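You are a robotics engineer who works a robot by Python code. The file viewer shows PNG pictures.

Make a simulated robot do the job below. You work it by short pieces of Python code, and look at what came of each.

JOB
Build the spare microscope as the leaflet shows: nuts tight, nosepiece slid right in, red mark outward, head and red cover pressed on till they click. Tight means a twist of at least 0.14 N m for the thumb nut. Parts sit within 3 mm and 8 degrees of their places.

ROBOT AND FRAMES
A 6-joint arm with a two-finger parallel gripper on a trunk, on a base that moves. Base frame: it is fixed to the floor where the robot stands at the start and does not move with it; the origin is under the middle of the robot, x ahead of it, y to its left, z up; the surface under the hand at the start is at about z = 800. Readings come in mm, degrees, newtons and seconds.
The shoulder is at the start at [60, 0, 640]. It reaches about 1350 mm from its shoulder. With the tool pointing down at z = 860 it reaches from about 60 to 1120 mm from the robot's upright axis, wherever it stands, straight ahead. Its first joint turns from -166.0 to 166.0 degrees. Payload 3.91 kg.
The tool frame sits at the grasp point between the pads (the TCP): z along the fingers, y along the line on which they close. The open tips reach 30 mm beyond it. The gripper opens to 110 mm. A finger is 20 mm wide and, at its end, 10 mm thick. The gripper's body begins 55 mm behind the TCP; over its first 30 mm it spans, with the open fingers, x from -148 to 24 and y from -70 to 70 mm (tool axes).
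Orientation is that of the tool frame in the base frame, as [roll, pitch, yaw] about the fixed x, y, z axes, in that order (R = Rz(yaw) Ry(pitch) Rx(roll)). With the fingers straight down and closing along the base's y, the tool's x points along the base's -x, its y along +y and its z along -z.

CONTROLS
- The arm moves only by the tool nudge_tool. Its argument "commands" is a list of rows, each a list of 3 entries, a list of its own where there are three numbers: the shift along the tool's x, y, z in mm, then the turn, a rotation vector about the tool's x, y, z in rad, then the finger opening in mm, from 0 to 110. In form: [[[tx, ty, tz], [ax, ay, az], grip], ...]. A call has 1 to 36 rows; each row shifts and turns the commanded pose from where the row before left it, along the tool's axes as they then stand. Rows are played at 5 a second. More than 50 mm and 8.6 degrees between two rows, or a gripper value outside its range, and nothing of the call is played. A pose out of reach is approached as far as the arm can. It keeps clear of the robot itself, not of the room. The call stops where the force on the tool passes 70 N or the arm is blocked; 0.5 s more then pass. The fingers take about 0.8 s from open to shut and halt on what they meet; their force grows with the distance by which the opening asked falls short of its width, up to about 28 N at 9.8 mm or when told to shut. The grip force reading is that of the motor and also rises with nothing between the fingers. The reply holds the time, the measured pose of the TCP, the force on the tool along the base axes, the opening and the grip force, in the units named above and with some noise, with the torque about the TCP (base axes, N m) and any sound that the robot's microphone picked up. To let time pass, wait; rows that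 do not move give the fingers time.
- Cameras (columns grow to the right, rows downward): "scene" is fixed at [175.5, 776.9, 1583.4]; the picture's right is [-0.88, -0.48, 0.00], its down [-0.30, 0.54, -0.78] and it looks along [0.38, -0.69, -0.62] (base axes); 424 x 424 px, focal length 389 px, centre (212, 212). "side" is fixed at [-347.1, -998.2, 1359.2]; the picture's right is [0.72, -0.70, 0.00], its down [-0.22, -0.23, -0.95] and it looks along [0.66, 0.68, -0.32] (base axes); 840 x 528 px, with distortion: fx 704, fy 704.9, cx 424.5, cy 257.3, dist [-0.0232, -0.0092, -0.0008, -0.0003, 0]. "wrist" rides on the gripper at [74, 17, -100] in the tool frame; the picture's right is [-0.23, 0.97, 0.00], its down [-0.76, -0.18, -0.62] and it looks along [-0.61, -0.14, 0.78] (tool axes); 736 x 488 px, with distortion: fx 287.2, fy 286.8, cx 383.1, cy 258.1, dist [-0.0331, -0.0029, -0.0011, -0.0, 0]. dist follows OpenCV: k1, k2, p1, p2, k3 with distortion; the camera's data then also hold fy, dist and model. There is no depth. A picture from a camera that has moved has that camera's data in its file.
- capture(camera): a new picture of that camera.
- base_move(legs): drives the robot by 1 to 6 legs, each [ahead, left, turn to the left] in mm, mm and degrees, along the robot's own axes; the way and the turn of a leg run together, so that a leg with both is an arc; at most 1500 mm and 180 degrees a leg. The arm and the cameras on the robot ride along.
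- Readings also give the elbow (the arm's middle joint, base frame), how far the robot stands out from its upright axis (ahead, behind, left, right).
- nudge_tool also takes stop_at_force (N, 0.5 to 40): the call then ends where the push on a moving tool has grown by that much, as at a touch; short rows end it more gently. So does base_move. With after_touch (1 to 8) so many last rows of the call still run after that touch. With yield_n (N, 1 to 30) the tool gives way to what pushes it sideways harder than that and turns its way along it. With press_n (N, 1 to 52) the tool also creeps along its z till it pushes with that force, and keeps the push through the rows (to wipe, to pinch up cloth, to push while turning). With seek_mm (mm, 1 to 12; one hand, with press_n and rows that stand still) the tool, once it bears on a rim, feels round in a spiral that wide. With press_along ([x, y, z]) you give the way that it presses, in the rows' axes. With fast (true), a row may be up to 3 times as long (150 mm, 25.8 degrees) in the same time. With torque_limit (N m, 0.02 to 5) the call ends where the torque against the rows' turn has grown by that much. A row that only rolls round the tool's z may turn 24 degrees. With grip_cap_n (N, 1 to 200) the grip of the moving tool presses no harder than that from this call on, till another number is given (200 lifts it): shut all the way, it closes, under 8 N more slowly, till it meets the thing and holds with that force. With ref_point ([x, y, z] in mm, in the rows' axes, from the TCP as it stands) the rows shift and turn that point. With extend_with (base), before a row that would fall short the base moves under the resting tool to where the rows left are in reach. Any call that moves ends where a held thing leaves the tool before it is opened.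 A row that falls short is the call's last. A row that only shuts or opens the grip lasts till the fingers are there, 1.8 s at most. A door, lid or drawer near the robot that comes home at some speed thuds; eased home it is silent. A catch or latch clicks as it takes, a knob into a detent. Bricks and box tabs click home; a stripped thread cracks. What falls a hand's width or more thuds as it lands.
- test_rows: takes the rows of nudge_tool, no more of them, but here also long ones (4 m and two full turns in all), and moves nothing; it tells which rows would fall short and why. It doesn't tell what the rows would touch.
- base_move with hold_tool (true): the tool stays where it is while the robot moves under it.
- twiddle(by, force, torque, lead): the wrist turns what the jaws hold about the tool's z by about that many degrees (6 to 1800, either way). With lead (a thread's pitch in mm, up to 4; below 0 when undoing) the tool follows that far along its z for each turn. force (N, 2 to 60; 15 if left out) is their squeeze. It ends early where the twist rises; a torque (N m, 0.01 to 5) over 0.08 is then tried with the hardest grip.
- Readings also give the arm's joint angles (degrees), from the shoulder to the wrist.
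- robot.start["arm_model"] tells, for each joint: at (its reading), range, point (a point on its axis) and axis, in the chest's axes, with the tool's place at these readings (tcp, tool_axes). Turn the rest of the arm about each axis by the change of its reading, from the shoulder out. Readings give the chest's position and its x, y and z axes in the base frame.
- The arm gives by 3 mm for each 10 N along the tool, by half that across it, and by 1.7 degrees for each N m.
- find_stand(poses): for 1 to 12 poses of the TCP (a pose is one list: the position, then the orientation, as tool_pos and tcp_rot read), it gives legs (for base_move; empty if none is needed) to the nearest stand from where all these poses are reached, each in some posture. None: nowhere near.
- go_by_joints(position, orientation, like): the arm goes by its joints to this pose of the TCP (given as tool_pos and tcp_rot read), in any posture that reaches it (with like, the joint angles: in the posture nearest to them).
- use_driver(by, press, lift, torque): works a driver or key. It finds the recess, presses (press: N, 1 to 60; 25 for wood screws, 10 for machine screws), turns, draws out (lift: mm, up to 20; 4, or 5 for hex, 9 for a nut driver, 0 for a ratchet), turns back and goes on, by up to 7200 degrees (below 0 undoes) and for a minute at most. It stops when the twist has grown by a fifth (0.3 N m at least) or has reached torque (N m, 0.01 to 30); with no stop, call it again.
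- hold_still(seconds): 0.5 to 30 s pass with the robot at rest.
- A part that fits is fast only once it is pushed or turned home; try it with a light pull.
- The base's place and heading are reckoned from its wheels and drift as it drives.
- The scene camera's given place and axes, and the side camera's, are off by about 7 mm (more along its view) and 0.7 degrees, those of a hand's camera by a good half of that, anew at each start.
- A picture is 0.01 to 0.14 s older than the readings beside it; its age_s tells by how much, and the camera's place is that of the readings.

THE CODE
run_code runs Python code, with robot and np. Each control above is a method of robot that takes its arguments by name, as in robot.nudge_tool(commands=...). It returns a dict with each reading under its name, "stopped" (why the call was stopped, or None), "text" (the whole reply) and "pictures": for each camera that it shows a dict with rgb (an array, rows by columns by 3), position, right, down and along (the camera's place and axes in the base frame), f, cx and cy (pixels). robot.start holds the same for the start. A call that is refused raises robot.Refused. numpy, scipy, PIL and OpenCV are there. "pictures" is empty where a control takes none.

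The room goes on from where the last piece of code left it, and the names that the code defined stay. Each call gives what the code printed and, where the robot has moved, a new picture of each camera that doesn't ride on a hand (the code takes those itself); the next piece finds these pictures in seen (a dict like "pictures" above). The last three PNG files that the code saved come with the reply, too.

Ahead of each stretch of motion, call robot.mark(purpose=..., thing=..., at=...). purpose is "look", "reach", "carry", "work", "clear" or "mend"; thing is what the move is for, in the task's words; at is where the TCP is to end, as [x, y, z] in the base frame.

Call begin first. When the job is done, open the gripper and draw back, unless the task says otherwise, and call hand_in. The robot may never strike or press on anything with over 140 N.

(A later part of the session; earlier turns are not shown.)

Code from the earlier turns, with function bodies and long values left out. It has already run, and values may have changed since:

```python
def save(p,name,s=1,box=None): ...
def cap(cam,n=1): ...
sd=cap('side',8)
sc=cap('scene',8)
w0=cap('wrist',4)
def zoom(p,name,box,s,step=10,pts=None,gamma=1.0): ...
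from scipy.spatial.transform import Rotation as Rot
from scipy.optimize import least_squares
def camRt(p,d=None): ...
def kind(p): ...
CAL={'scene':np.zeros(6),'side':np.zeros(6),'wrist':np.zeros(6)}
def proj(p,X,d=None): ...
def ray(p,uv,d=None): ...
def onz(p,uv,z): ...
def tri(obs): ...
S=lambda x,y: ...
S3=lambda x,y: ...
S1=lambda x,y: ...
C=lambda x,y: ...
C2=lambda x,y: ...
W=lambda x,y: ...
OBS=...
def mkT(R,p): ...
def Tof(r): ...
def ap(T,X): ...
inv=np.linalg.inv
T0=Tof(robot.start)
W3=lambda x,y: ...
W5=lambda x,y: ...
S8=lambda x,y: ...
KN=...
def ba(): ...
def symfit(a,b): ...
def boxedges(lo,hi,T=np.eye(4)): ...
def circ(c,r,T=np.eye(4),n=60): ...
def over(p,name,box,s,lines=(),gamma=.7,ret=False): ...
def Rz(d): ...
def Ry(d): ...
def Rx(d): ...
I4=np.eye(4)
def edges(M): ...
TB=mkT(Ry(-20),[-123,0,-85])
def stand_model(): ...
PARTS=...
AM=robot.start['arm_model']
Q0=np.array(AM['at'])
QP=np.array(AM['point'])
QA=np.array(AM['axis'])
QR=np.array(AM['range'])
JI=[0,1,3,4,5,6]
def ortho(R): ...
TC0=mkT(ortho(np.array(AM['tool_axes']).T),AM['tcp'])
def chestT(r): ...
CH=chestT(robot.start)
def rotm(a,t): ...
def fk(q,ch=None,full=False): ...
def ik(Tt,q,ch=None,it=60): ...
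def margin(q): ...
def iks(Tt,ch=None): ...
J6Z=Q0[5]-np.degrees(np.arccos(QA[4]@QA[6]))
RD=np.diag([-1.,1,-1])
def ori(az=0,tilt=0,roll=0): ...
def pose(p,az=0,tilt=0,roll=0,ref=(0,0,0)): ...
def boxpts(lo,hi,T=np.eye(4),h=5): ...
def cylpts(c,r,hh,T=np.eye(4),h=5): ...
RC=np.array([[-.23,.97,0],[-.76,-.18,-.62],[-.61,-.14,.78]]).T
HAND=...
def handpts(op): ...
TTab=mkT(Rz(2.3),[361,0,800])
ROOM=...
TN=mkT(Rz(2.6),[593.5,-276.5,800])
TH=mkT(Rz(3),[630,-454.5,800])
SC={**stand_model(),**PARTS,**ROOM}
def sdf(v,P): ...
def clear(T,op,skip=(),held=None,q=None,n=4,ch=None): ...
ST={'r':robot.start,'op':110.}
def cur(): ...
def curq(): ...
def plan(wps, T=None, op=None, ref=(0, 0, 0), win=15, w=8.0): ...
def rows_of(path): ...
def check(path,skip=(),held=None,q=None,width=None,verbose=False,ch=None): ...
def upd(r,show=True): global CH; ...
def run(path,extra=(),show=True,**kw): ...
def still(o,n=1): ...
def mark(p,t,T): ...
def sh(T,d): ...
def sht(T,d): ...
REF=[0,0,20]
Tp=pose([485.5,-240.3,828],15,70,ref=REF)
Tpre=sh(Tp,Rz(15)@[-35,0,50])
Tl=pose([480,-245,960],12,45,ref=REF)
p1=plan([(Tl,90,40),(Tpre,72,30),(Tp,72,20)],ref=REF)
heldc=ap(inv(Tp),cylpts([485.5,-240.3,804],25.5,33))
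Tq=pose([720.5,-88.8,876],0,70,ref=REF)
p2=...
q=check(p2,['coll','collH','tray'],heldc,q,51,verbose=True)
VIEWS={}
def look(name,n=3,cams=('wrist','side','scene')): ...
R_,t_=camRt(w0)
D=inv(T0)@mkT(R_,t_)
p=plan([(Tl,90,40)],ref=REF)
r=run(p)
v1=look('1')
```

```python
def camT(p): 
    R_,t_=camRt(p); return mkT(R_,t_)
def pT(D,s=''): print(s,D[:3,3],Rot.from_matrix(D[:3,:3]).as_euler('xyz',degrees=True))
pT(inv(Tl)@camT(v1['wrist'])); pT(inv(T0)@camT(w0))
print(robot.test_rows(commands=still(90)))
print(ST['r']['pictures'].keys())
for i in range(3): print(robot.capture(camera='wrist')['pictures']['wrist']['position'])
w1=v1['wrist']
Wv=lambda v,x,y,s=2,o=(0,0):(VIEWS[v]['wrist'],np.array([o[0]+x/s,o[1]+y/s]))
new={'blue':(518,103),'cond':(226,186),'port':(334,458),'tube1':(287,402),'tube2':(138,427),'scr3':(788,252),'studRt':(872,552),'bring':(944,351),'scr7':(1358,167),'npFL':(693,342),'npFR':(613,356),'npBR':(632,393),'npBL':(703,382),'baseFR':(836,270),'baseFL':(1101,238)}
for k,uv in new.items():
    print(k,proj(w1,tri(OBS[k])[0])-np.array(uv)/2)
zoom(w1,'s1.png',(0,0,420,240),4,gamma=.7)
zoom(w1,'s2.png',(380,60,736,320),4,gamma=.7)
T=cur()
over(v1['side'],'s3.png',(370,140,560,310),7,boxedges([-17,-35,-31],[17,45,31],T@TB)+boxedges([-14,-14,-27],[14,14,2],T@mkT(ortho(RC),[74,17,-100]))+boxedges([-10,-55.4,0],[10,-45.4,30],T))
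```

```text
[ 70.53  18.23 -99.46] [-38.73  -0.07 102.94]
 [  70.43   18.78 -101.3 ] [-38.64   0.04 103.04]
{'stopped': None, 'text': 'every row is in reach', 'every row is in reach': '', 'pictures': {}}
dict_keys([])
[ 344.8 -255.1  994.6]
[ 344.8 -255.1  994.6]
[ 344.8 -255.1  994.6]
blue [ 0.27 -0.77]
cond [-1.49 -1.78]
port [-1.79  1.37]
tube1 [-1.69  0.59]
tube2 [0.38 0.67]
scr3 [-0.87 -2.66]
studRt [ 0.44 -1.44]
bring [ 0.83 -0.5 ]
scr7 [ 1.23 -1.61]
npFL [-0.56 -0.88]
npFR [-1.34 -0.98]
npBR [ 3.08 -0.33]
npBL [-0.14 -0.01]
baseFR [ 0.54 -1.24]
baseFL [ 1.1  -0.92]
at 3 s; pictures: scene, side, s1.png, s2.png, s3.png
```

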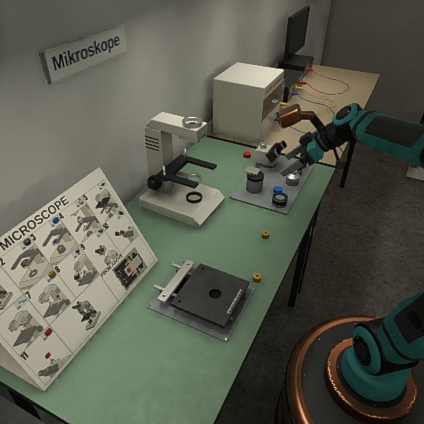

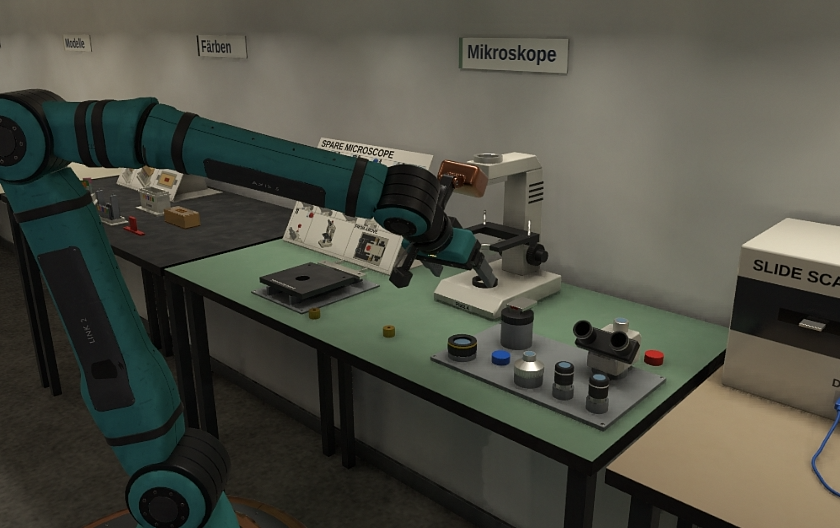

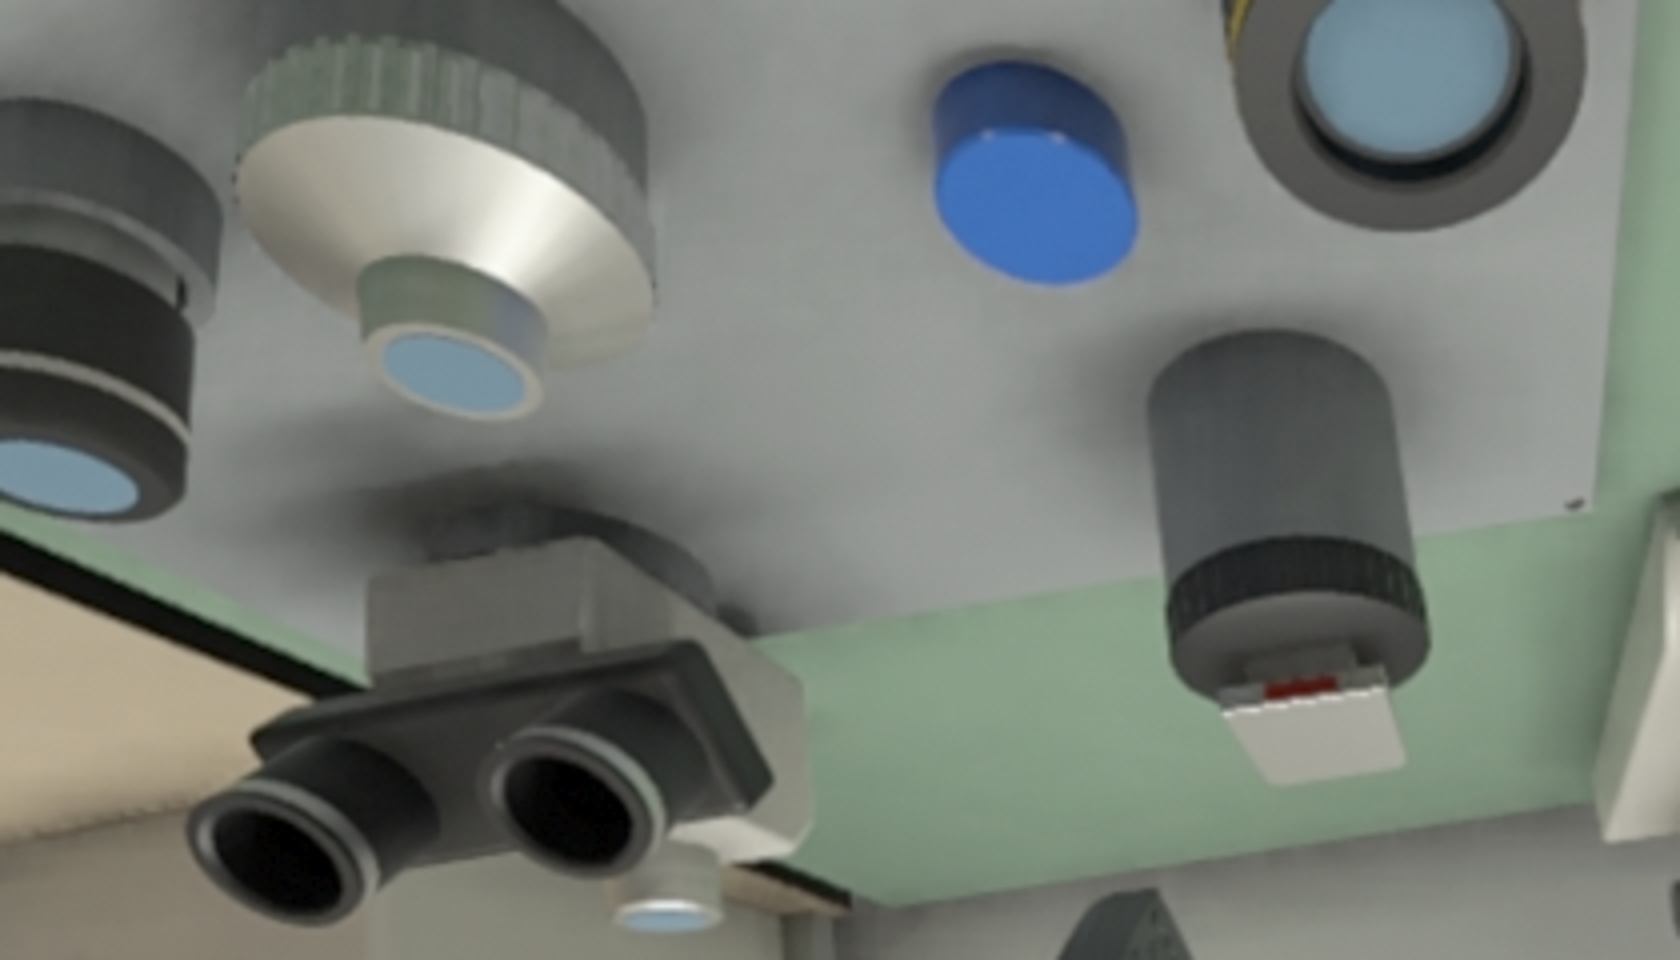

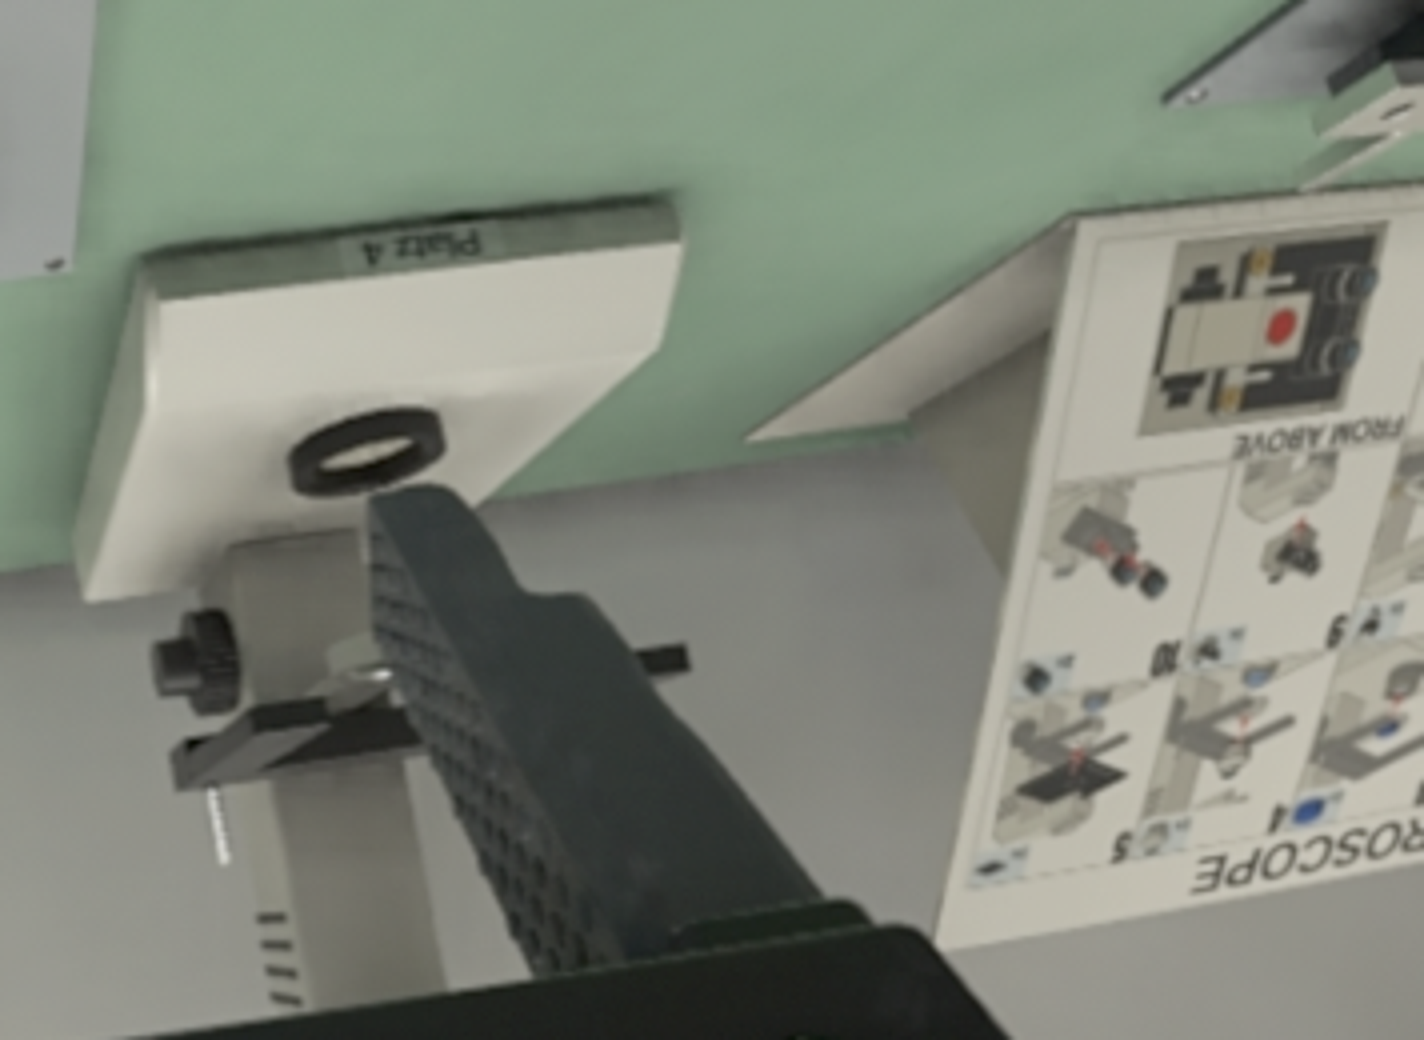

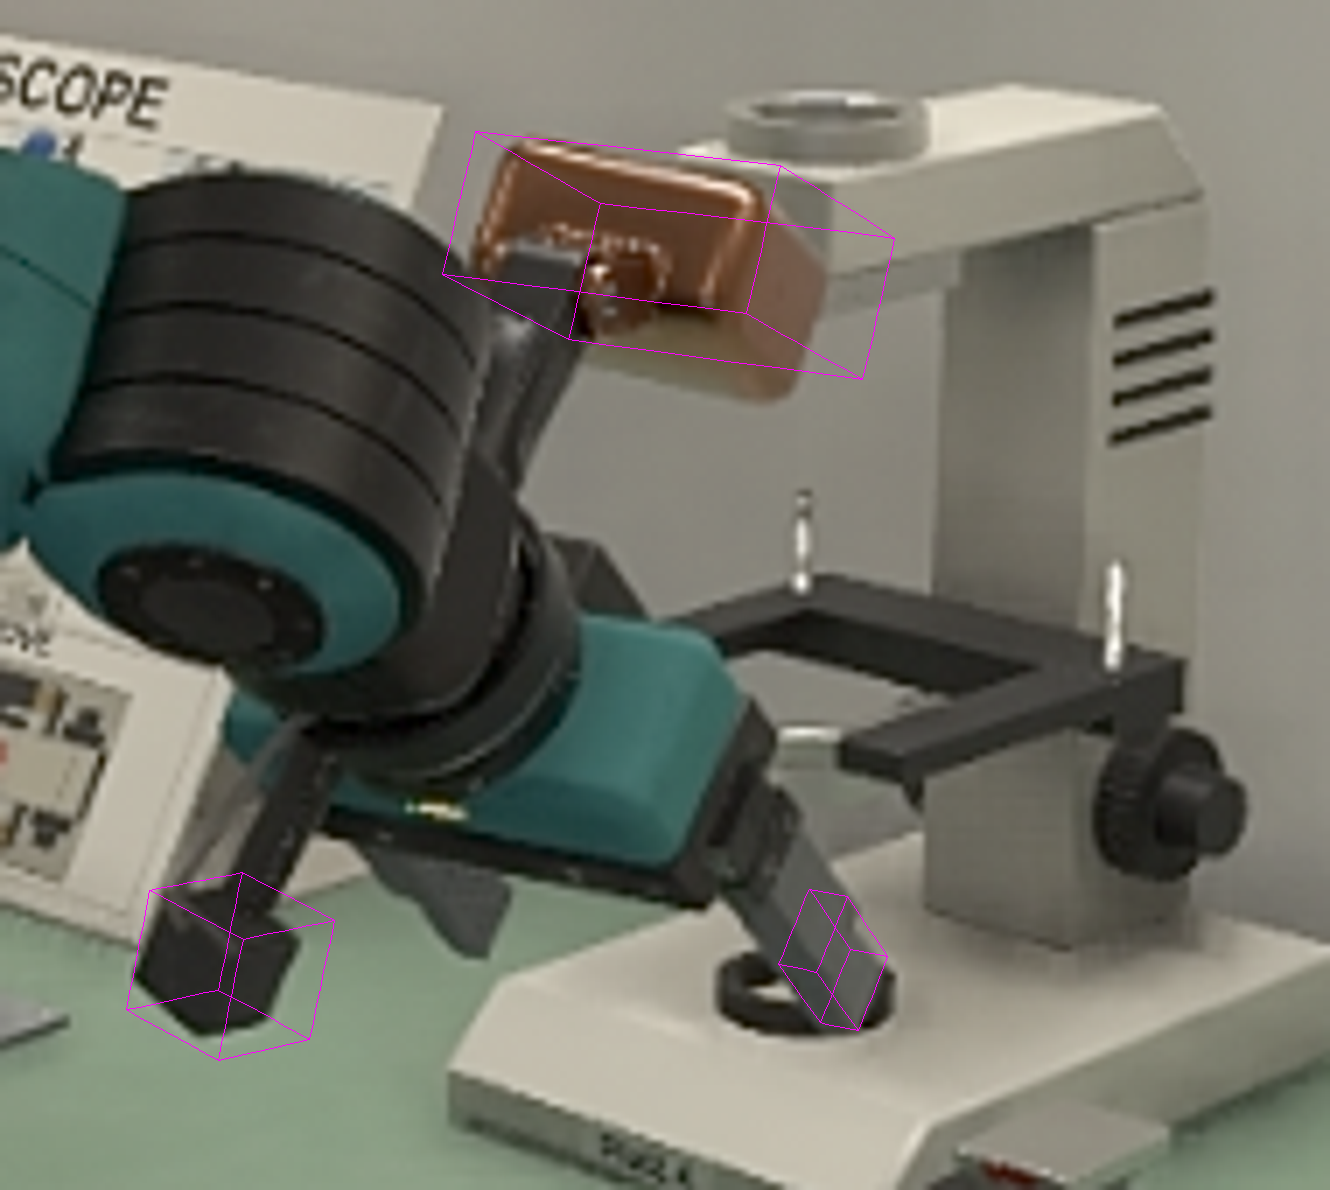

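```python
zoom(v1['scene'],'s1.png',(265,90,385,190),11,gamma=.6)
zoom(v1['side'],'s2.png',(385,150,505,295),9,gamma=.5)
```

```text
at 3 s; pictures: s1.png, s2.png
```

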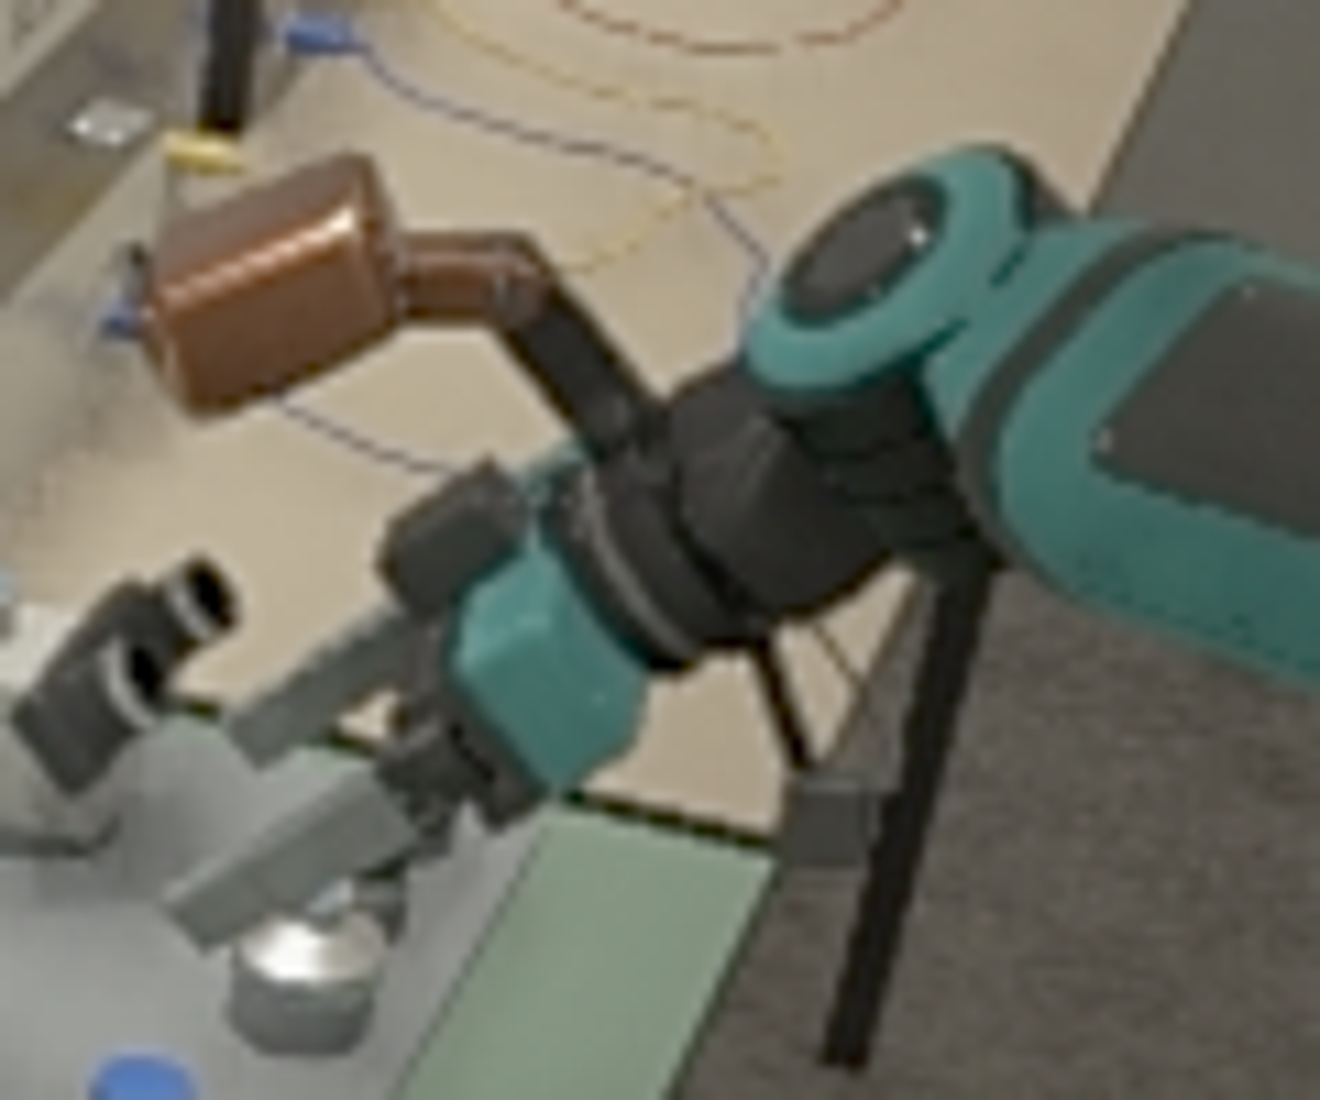

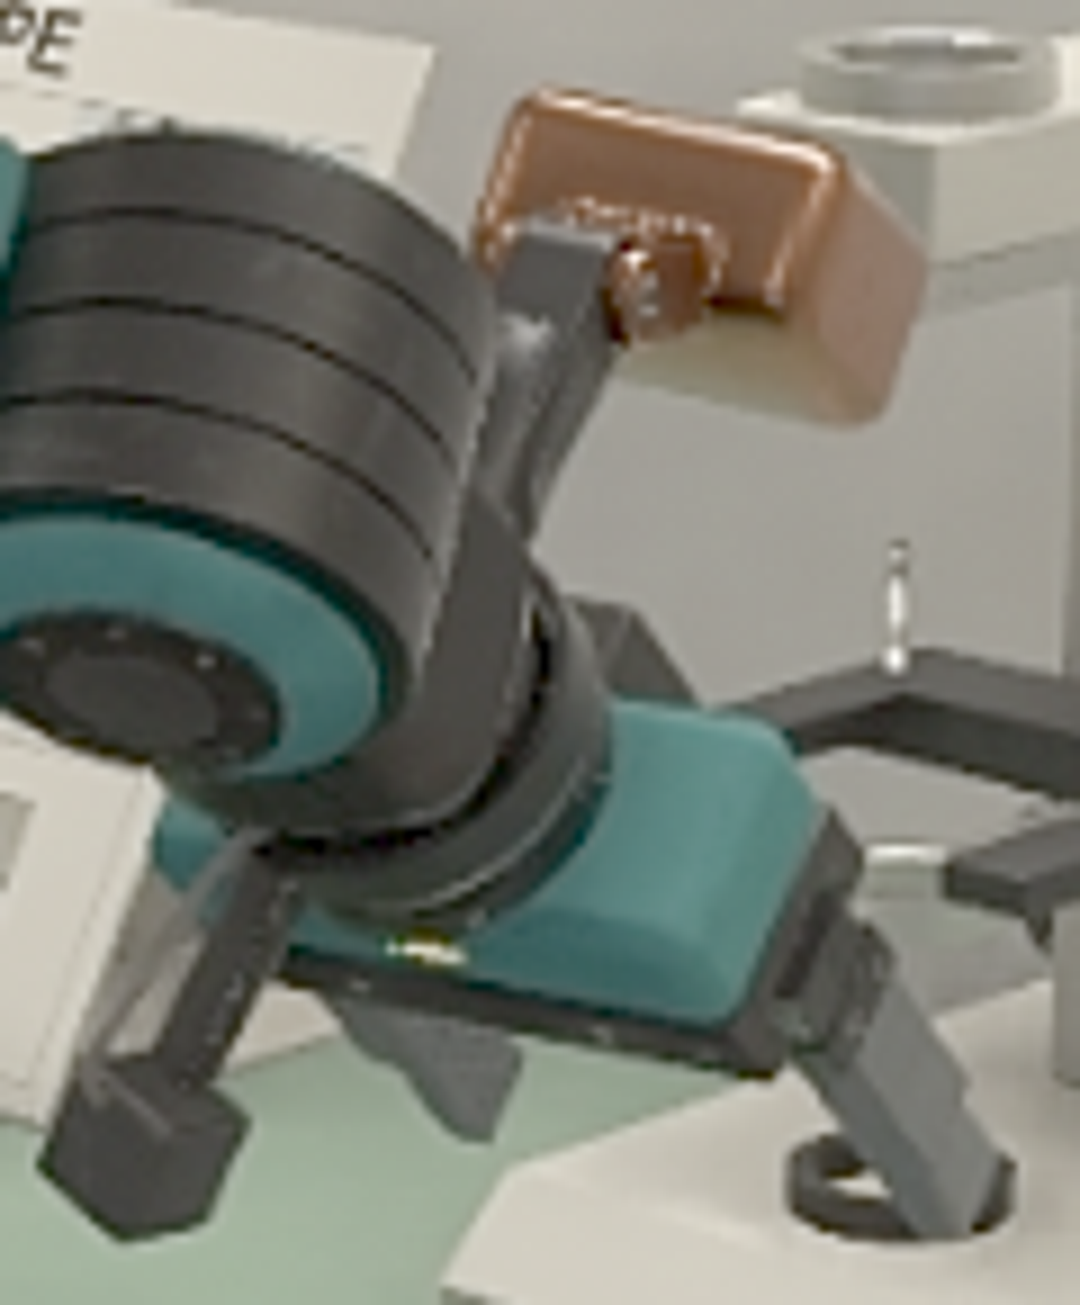

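```python
T1=v1['T']
sil=[(sd,T0,np.array([410,0])+np.array([(520,530),(655,515),(735,530),(750,555),(750,715),(690,757),(655,757),(590,730),(517,600)])/6,(-150,100)),
(sc,T0,np.array([190,0])+np.array([(205,490),(290,480),(335,560),(312,665),(245,698),(205,695),(148,660)])/8,(10,270)),
(v1['scene'],T1,np.array([265,90])+np.array([(170,210),(345,152),(372,162),(402,260),(395,335),(210,420),(180,405),(140,310)])/11,(0,360)),
(v1['side'],T1,np.array([385,150])+np.array([(530,90),(570,88),(835,145),(930,255),(885,415),(850,430),(610,378),(470,245)])/9,(-180,100))]
sg=np.array([[a,b,c] for a in(-1,1) for b in(-1,1) for c in(-1,1)])
def f(x):
    Tb=mkT(Rz(x[3])@Ry(x[4]),x[:3]); res=[]
    for p,T,uv,(a0,a1) in sil:
        X=ap(T@Tb,sg*(x[5:8]-5)); u=proj(p,X); dist=(X.mean(0)-p['position'])@p['along']
        a=np.radians(np.arange(a0,a1,10)); n=np.c_[np.cos(a),np.sin(a)]
        res+=list((u@n.T).max(0)+5*p['f']/dist-(uv@n.T).max(0))
    return np.array(res)
r=least_squares(f,[-120,20,-85,-15,-20,17,35,31],loss='soft_l1'); print(r.x,np.std(r.fun))
TB=mkT(Rz(r.x[3])@Ry(r.x[4]),r.x[:3]); BH=r.x[5:8]; print(ap(TB,sg*BH))
L=lambda T:boxedges(-BH,BH,T@TB)+boxedges([-46,-15,-100],[-22,15,-66],T)+boxedges([-22,-57,-102],[22,57,-55],T)
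over(v1['scene'],'s1.png',(265,90,385,190),9,L(T1)); over(v1['side'],'s2.png',(385,150,505,295),7,L(T1))
```

```text
[-119.02    7.68  -85.2     1.83  -12.9    18.5    31.84   28.88] 0.9399887222254524
[[-129.57  -24.51 -117.48]
 [-142.46  -24.93  -61.18]
 [-131.61   39.14 -117.48]
 [-144.5    38.72  -61.18]
 [ -93.53  -23.36 -109.21]
 [-106.42  -23.77  -52.92]
 [ -95.57   40.29 -109.21]
 [-108.46   39.88  -52.92]]
at 3 s; pictures: s1.png, s2.png
```

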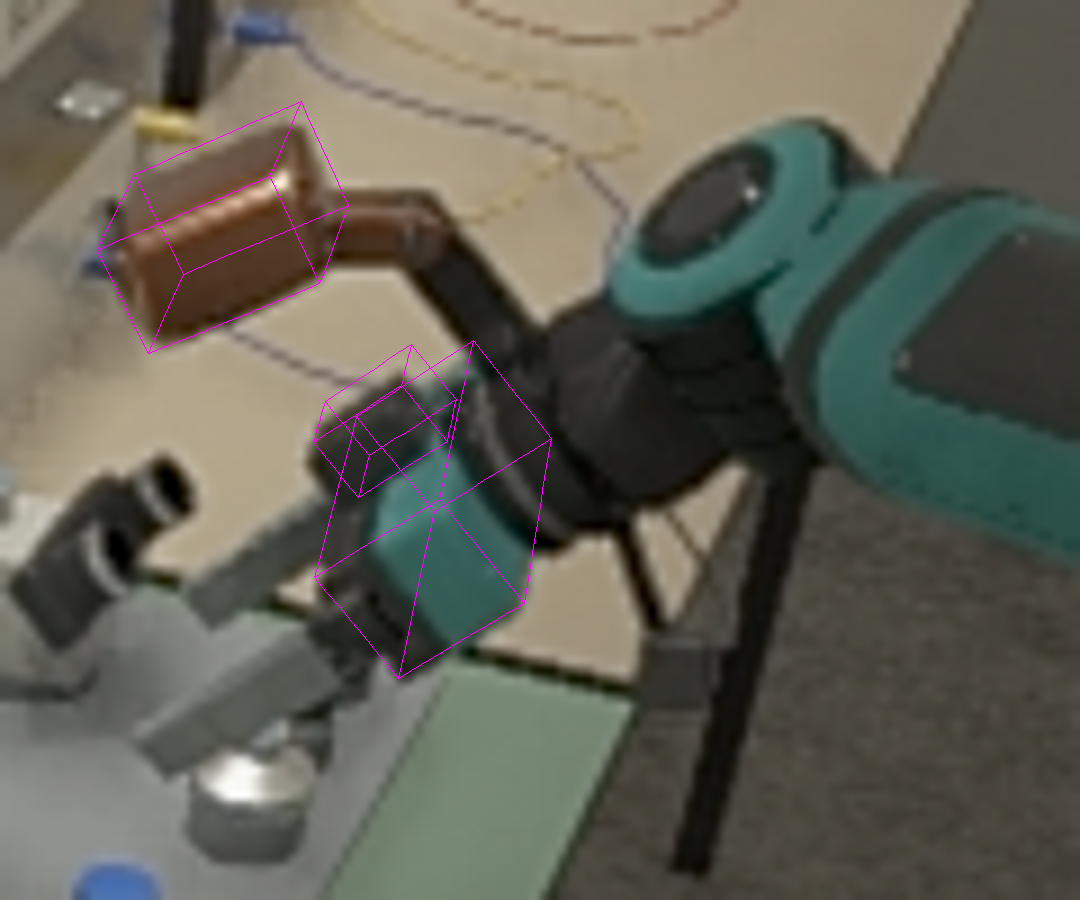

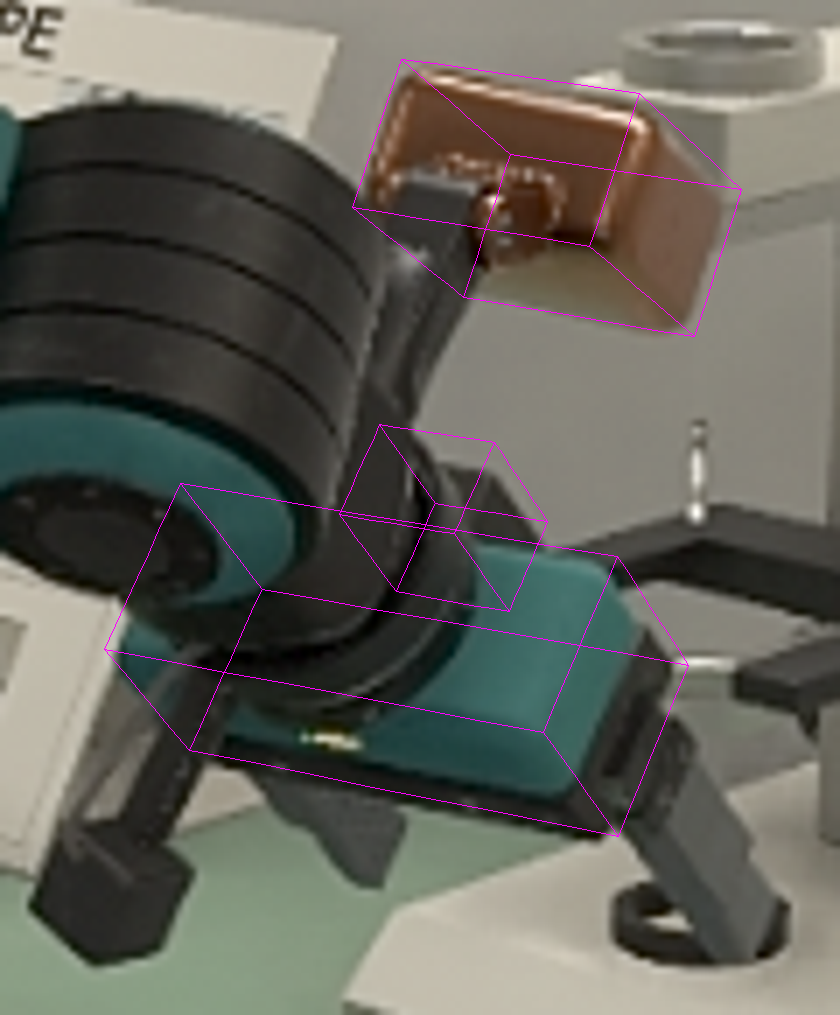

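```python
HAND['box']=boxpts(-BH-[2,1,1],BH+1,TB); HAND['motor']=boxpts([-46,-15,-100],[-22,18,-58]); HAND['body']=boxpts([-23,-58,-103],[24,58,-55])
A4=lambda x,y:Wv('1',x,y,4); B4=lambda x,y:Wv('1',x,y,4,(380,60))
for k,o in {'blue':A4(1037,206),'cond':A4(453,373),'port':A4(668,917),'tube1':A4(574,805),'tube2':A4(277,856),'scr3':B4(54,265),'studRt':B4(224,864),'bring':B4(369,464),'scr7':B4(1194,93),'npFL':A4(1386,688),'npFR':A4(1225,716),'npBR':A4(1270,786),'npBL':A4(1407,764),'forkRo':B4(253,730),'forkLo':B4(691,670),'barR':B4(1397,112)}.items(): OBS[k].append(o)
OBS['leafBR']=[(sd,np.array([275+808/7,130+1018/7])),(sc,np.array([948/6,155+630/6])),B4(1075,213)]
OBS['leafTR']=[(sd,np.array([275+1110/7,130+177/7])),(sc,np.array([598/6,155+70/6])),B4(934,952)]
OBS['leafB']=[(sd,np.array([275+1187/7,130+886/7])),W(1229,480),B4(744,443)]
OBS['hring'][0]=(v1['side'],np.array([385+930/9,150+52/9]))
for k in ['baseTR','baseTL','baseFR']: OBS.pop(k)
VIEWS['0']['wrist']['name']='0'; w1['name']='1'
KN=[(o,'0',X) for o,X in KN]
KN+=[((v1['side'],np.array([385+492/9,150+1145/9])),'1',[10,45.4,30]),((v1['side'],np.array([385+526/9,150+1058/9])),'1',[-10,45.4,30]),
     ((v1['scene'],np.array([265+160/11,90+902/11])),'1',[-10,54,30]),((v1['scene'],np.array([265+205/11,90+955/11])),'1',[10,54,30]),((v1['scene'],np.array([265+258/11,90+770/11])),'1',[10,-45.4,30]),
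     (Wv('1',578,444),'1',[10,-45.4,30]),(Wv('1',607,501),'1',[-10,-45.4,30]),(B4(367,495),'1',[10,45.4,30])]
def meanT(Ts): return mkT(ortho(np.mean([T[:3,:3] for T in Ts],0)),np.mean([T[:3,3] for T in Ts],0))
def ba(pv=(.5,.08)):
    keys=list(OBS); X0=np.array([tri(OBS[k])[0] for k in keys])
    vs=sorted({p['name'] for k in keys for p,uv in OBS[k] if kind(p)=='wrist'}); nv=len(vs)
    def f(x):
        cal={'scene':x[:6],'side':x[6:12],'wrist':x[12:18]}; fx=x[18:20]; V=dict(zip(vs,x[20:20+6*nv].reshape(-1,6))); X=dict(zip(keys,x[20+6*nv:].reshape(-1,3)))
        dd=lambda p:cal[kind(p)]+(V[p['name']] if kind(p)=='wrist' else 0)
        res=[]
        for k in keys:
            for p,uv in OBS[k]: res+=list((proj(p,X[k],dd(p))-uv)/0.3)
        for (p,uv),v,Y in KN:
            Y=np.array(Y,float)+[np.sign(Y[0])*fx[0],0,fx[1]]
            res+=list((proj(p,ap(VIEWS[v]['T'],Y),dd(p))-uv)/(1.5 if kind(p)=='wrist' else .6))
        res+=list(fx/1.)
        for v in vs: res+=list(V[v][:3]/pv[0])+list(V[v][3:]/np.radians(pv[1]))
        for c,s in(('scene',1),('side',1),('wrist',.6)):
            res+=list(cal[c][:3]/(6*s))+list(cal[c][3:]/(np.radians(.5)*s))
        for g in (['scr1','scr2','scr3'],['scr5','scr6','scr7'],['nut1','nut2'],['sthR','sthL','stc','stFL','stFR'],['studLb','studRb','forkRo','forkLo'],['eye1','eye2'],['npFL','npFR','npBR','npBL']):
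            z=np.array([X[k][2] for k in g]); res+=list((z-z.mean())/.3)
        for g in (['bring','cring','hring'],):
            z=np.array([X[k][:2] for k in g]); res+=list(((z-z.mean(0))/.5).ravel())
        return np.array(res)
    r=least_squares(f,np.r_[CAL['scene'],CAL['side'],CAL['wrist'],np.zeros(2+6*nv),X0.ravel()],loss='soft_l1',x_scale='jac',max_nfev=25)
    CAL.update({'scene':r.x[:6],'side':r.x[6:12],'wrist':r.x[12:18]})
    for c in CAL: print(c,CAL[c][:3],np.degrees(CAL[c][3:]))
    print(r.x[18:20]); print(r.x[20:20+6*nv].reshape(-1,6)*[1,1,1,57.3,57.3,57.3])
    return dict(zip(keys,r.x[20+6*nv:].reshape(-1,3)))
PX=ba()
for k in PX: print(k,PX[k],np.abs(tri(OBS[k])[1]).max().round(2))
```

```text
scene [ 1.17 -1.51  9.52] [ 0.32 -0.09 -0.53]
side [ 0.85  0.52 11.15] [0.28 0.06 0.12]
wrist [-0.67 -3.2   0.42] [-0.14 -0.04 -0.25]
[-0.59 -2.05]
[[-0.25 -0.97 -0.01  0.   -0.06  0.01]
 [ 0.23  0.66  0.01 -0.01  0.05 -0.02]]
scr1 [ 450.52 -209.77  810.1 ] 0.54
scr2 [ 464.97 -536.21  810.  ] 0.07
scr3 [ 643.65 -200.69  810.08] 0.94
coll [ 485.35 -240.67  840.67] 0.39
blue [ 515.91 -304.04  822.78] 0.85
cond [ 492.39 -380.95  860.  ] 0.6
eye1 [ 495.05 -446.14  861.86] 0.31
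eye2 [ 498.38 -505.64  861.88] 0.47
port [ 641.56 -453.45  894.15] 0.73
red [ 714.76 -482.1   816.72] 0.31
tube1 [ 572.04 -424.73  890.83] 0.62
tube2 [ 575.41 -489.86  890.61] 1.04
studLt [785.64 -28.02 977.94] 0.04
studLb [785.79 -28.29 945.95] 0.03
studRt [ 786.13 -148.27  978.17] 0.51
studRb [ 787.61 -148.02  945.97] 0.18
bring [719.64 -89.39 851.35] 0.48
nut1 [463.3  -75.11 817.65] 0.0
nut2 [415.53  95.27 817.6 ] 0.21
sthR [542.87 160.58 837.54] 0.3
sthL [536.95 280.22 837.64] 0.06
stc [474.35 217.58 837.63] 0.09
barR [587.22 162.27 834.51] 0.53
barL [581.44 281.77 834.77] 0.18
scr5 [401.7  297.18 805.82] 0.06
scr6 [409.28 131.05 806.07] 0.04
scr7 [617.84 139.92 805.79] 0.64
stFL [411.23 287.09 837.57] 0.19
stFR [418.14 140.37 837.52] 0.06
hring [ 720.06  -89.55 1111.54] 0.13
cring [719.76 -89.83 924.59] 0.18
baseFL [652.53  -7.26 817.3 ] 0.19
armTL [ 688.84  -61.25 1100.56] 0.48
armTR [ 688.97 -118.85 1099.09] 0.27
forkRo [ 677.09 -158.33  945.45] 1.17
forkLo [675.37 -20.92 945.76] 0.87
npFL [ 580.77 -259.18  885.43] 0.97
npFR [ 582.68 -294.26  885.81] 0.74
npBR [ 630.09 -292.02  885.44] 1.06
npBL [ 628.19 -257.56  885.36] 1.08
leafBR [683.27 167.45 804.62] 0.32
leafTR [ 831.73  174.82 1066.46] 0.24
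leafB [874.71 176.46 805.97] 0.31
at 3 s; pictures: none, as the robot has not moved
```

```python
for k,v in list(SC.items()):
    SC[k]=v[:-1]+(sh(v[-1],[0,0,3]),)
DS=[]
def look(name,n=3,cams=('wrist','side','scene')):
    d={c:cap(c,n) for c in cams}; d['T']=Tof(ST['r']); d['op']=ST['r']['opening']; d['q']=curq(); VIEWS[name]=d
    if 'wrist' in d:
        d['wrist']['name']=name; D=inv(d['T'])@camT(d['wrist']); DS.append(D); pT(D,'cam in tool')
    return d
DS+=[inv(T0)@camT(w0),inv(T1)@camT(w1)]
Tp=pose([485.4,-240.6,831],15,70,ref=REF)
Tpre=sh(Tp,Rz(15)@[-35,0,55])
p=plan([(Tpre,72,30)],ref=REF); check(p)
r=run(p); pT(Tpre)
v2=look('2'); save(v2['wrist'],'w.png',2)
```

```text
rows 5 ikerr 0.0001 jointmargin 7 maxdq 12 qend [  58.  -17.    0.  140.   81.   66. -118.] [(39.1, 5, 'fL', 'coll'), (39.3, 5, 'fR', 'coll'), (61.0, 5, 'fL', 'collH'), (61.1, 5, 'fR', 'collH'), (66.2, 5, 'fL', 'tray'), (66.2, 5, 'fR', 'tray')]
t 4.4 pos [432.3, -253.1, 894.5] rot [179.0, 69.8, -166.0] F [-0.5, -0.8, 0.1] M [0.0, 0.0, 0.01] op 71.1 0.0 stop: None {"joints allow a turn about the tool's z of": [290.0, -50.0]}
 [ 433.44 -254.52  892.84] [-180.   70. -165.]
cam in tool [ 73.05  17.42 -98.91] [-38.57  -0.16 103.11]
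at 4 s; pictures: scene, side, w.png
```

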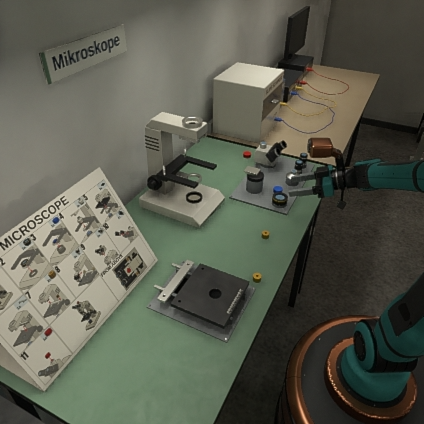

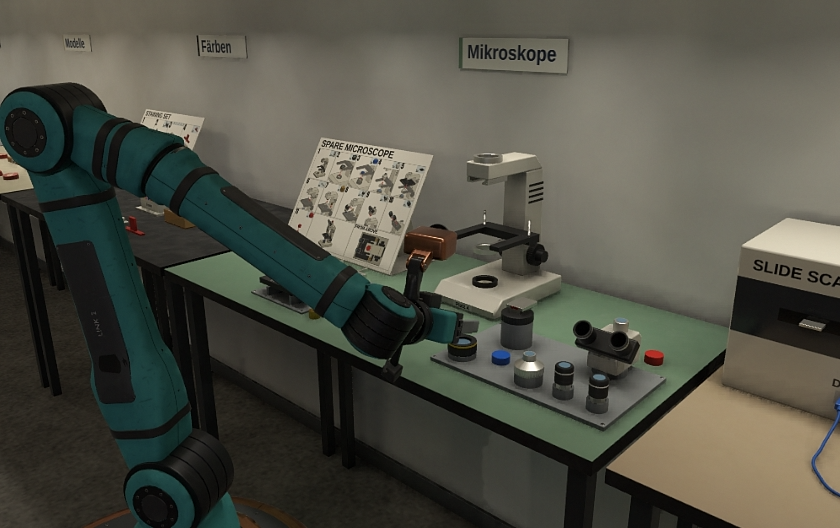

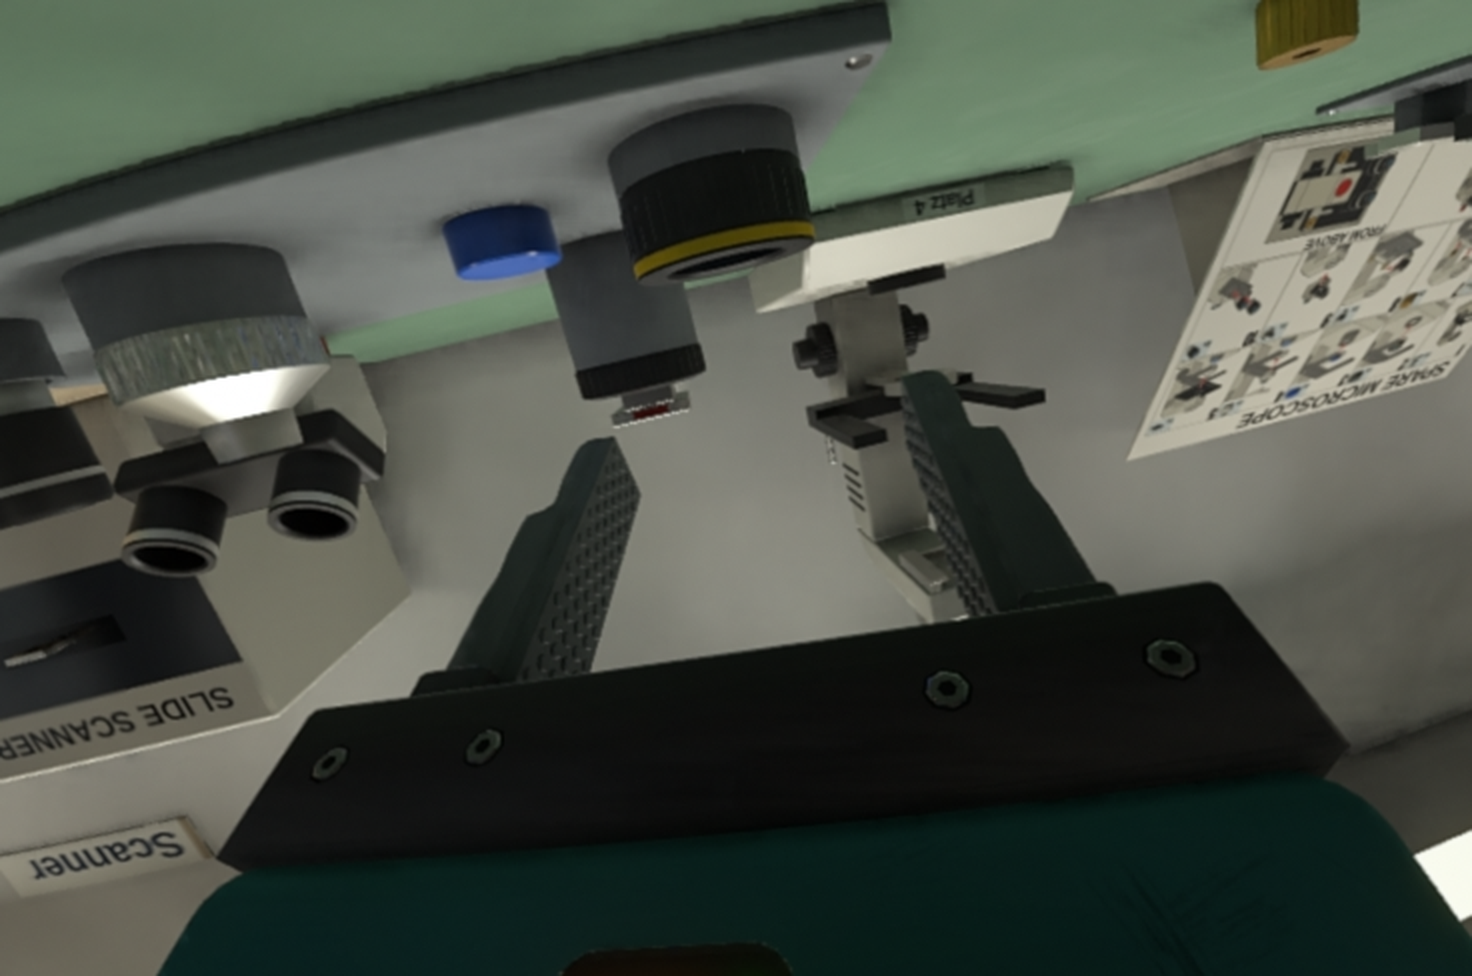

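```python
w2=v2['wrist']
pts=proj(w2,np.array(list(PX.values())))-.5
zoom(w2,'s1.png',(200,0,560,250),4.5,pts=pts,gamma=.6)
zoom(w2,'s2.png',(0,100,250,300),5,pts=pts,gamma=.6)
zoom(w2,'s3.png',(520,0,736,240),5,pts=pts,gamma=.6)
# relative motion check
Dm=meanT(DS)
for a,b,Ta,Tb in (('0','1',T0,Tl),('1','2',T1,Tpre)):
    A=camT(VIEWS[a]['wrist'])@inv(Dm); B=camT(VIEWS[b]['wrist'])@inv(Dm)
    Bp=A@inv(Ta)@Tb; print(B[:3,3]-Bp[:3,3],np.degrees(Rot.from_matrix(B[:3,:3]@Bp[:3,:3].T).as_rotvec()))
for a in '012':
    A=camT(VIEWS[a]['wrist'])@inv(Dm); print(A[:3,3],VIEWS[a]['T'][:3,3],fk(VIEWS[a].get('q',Q0),mkT(np.eye(3),[60,0,640]))[:3,3])
```

```text
[-0.65 -0.53 -0.37] [-0.21 -0.09  0.03]
[-0.71 -0.17  0.62] [ 0.19  0.23 -0.05]
[ 562.67 -190.25 1135.78] [ 561.2 -190.9 1134.2] [ 556.9 -189.1 1138.3]
[ 467.31 -247.68  975.12] [ 467.  -248.2  975.7] [ 463.04 -246.75  978.19]
[ 432.93 -254.06  892.92] [ 432.3 -253.1  894.5] [ 429.1  -252.65  896.81]
at 4 s; pictures: s1.png, s2.png, s3.png
```

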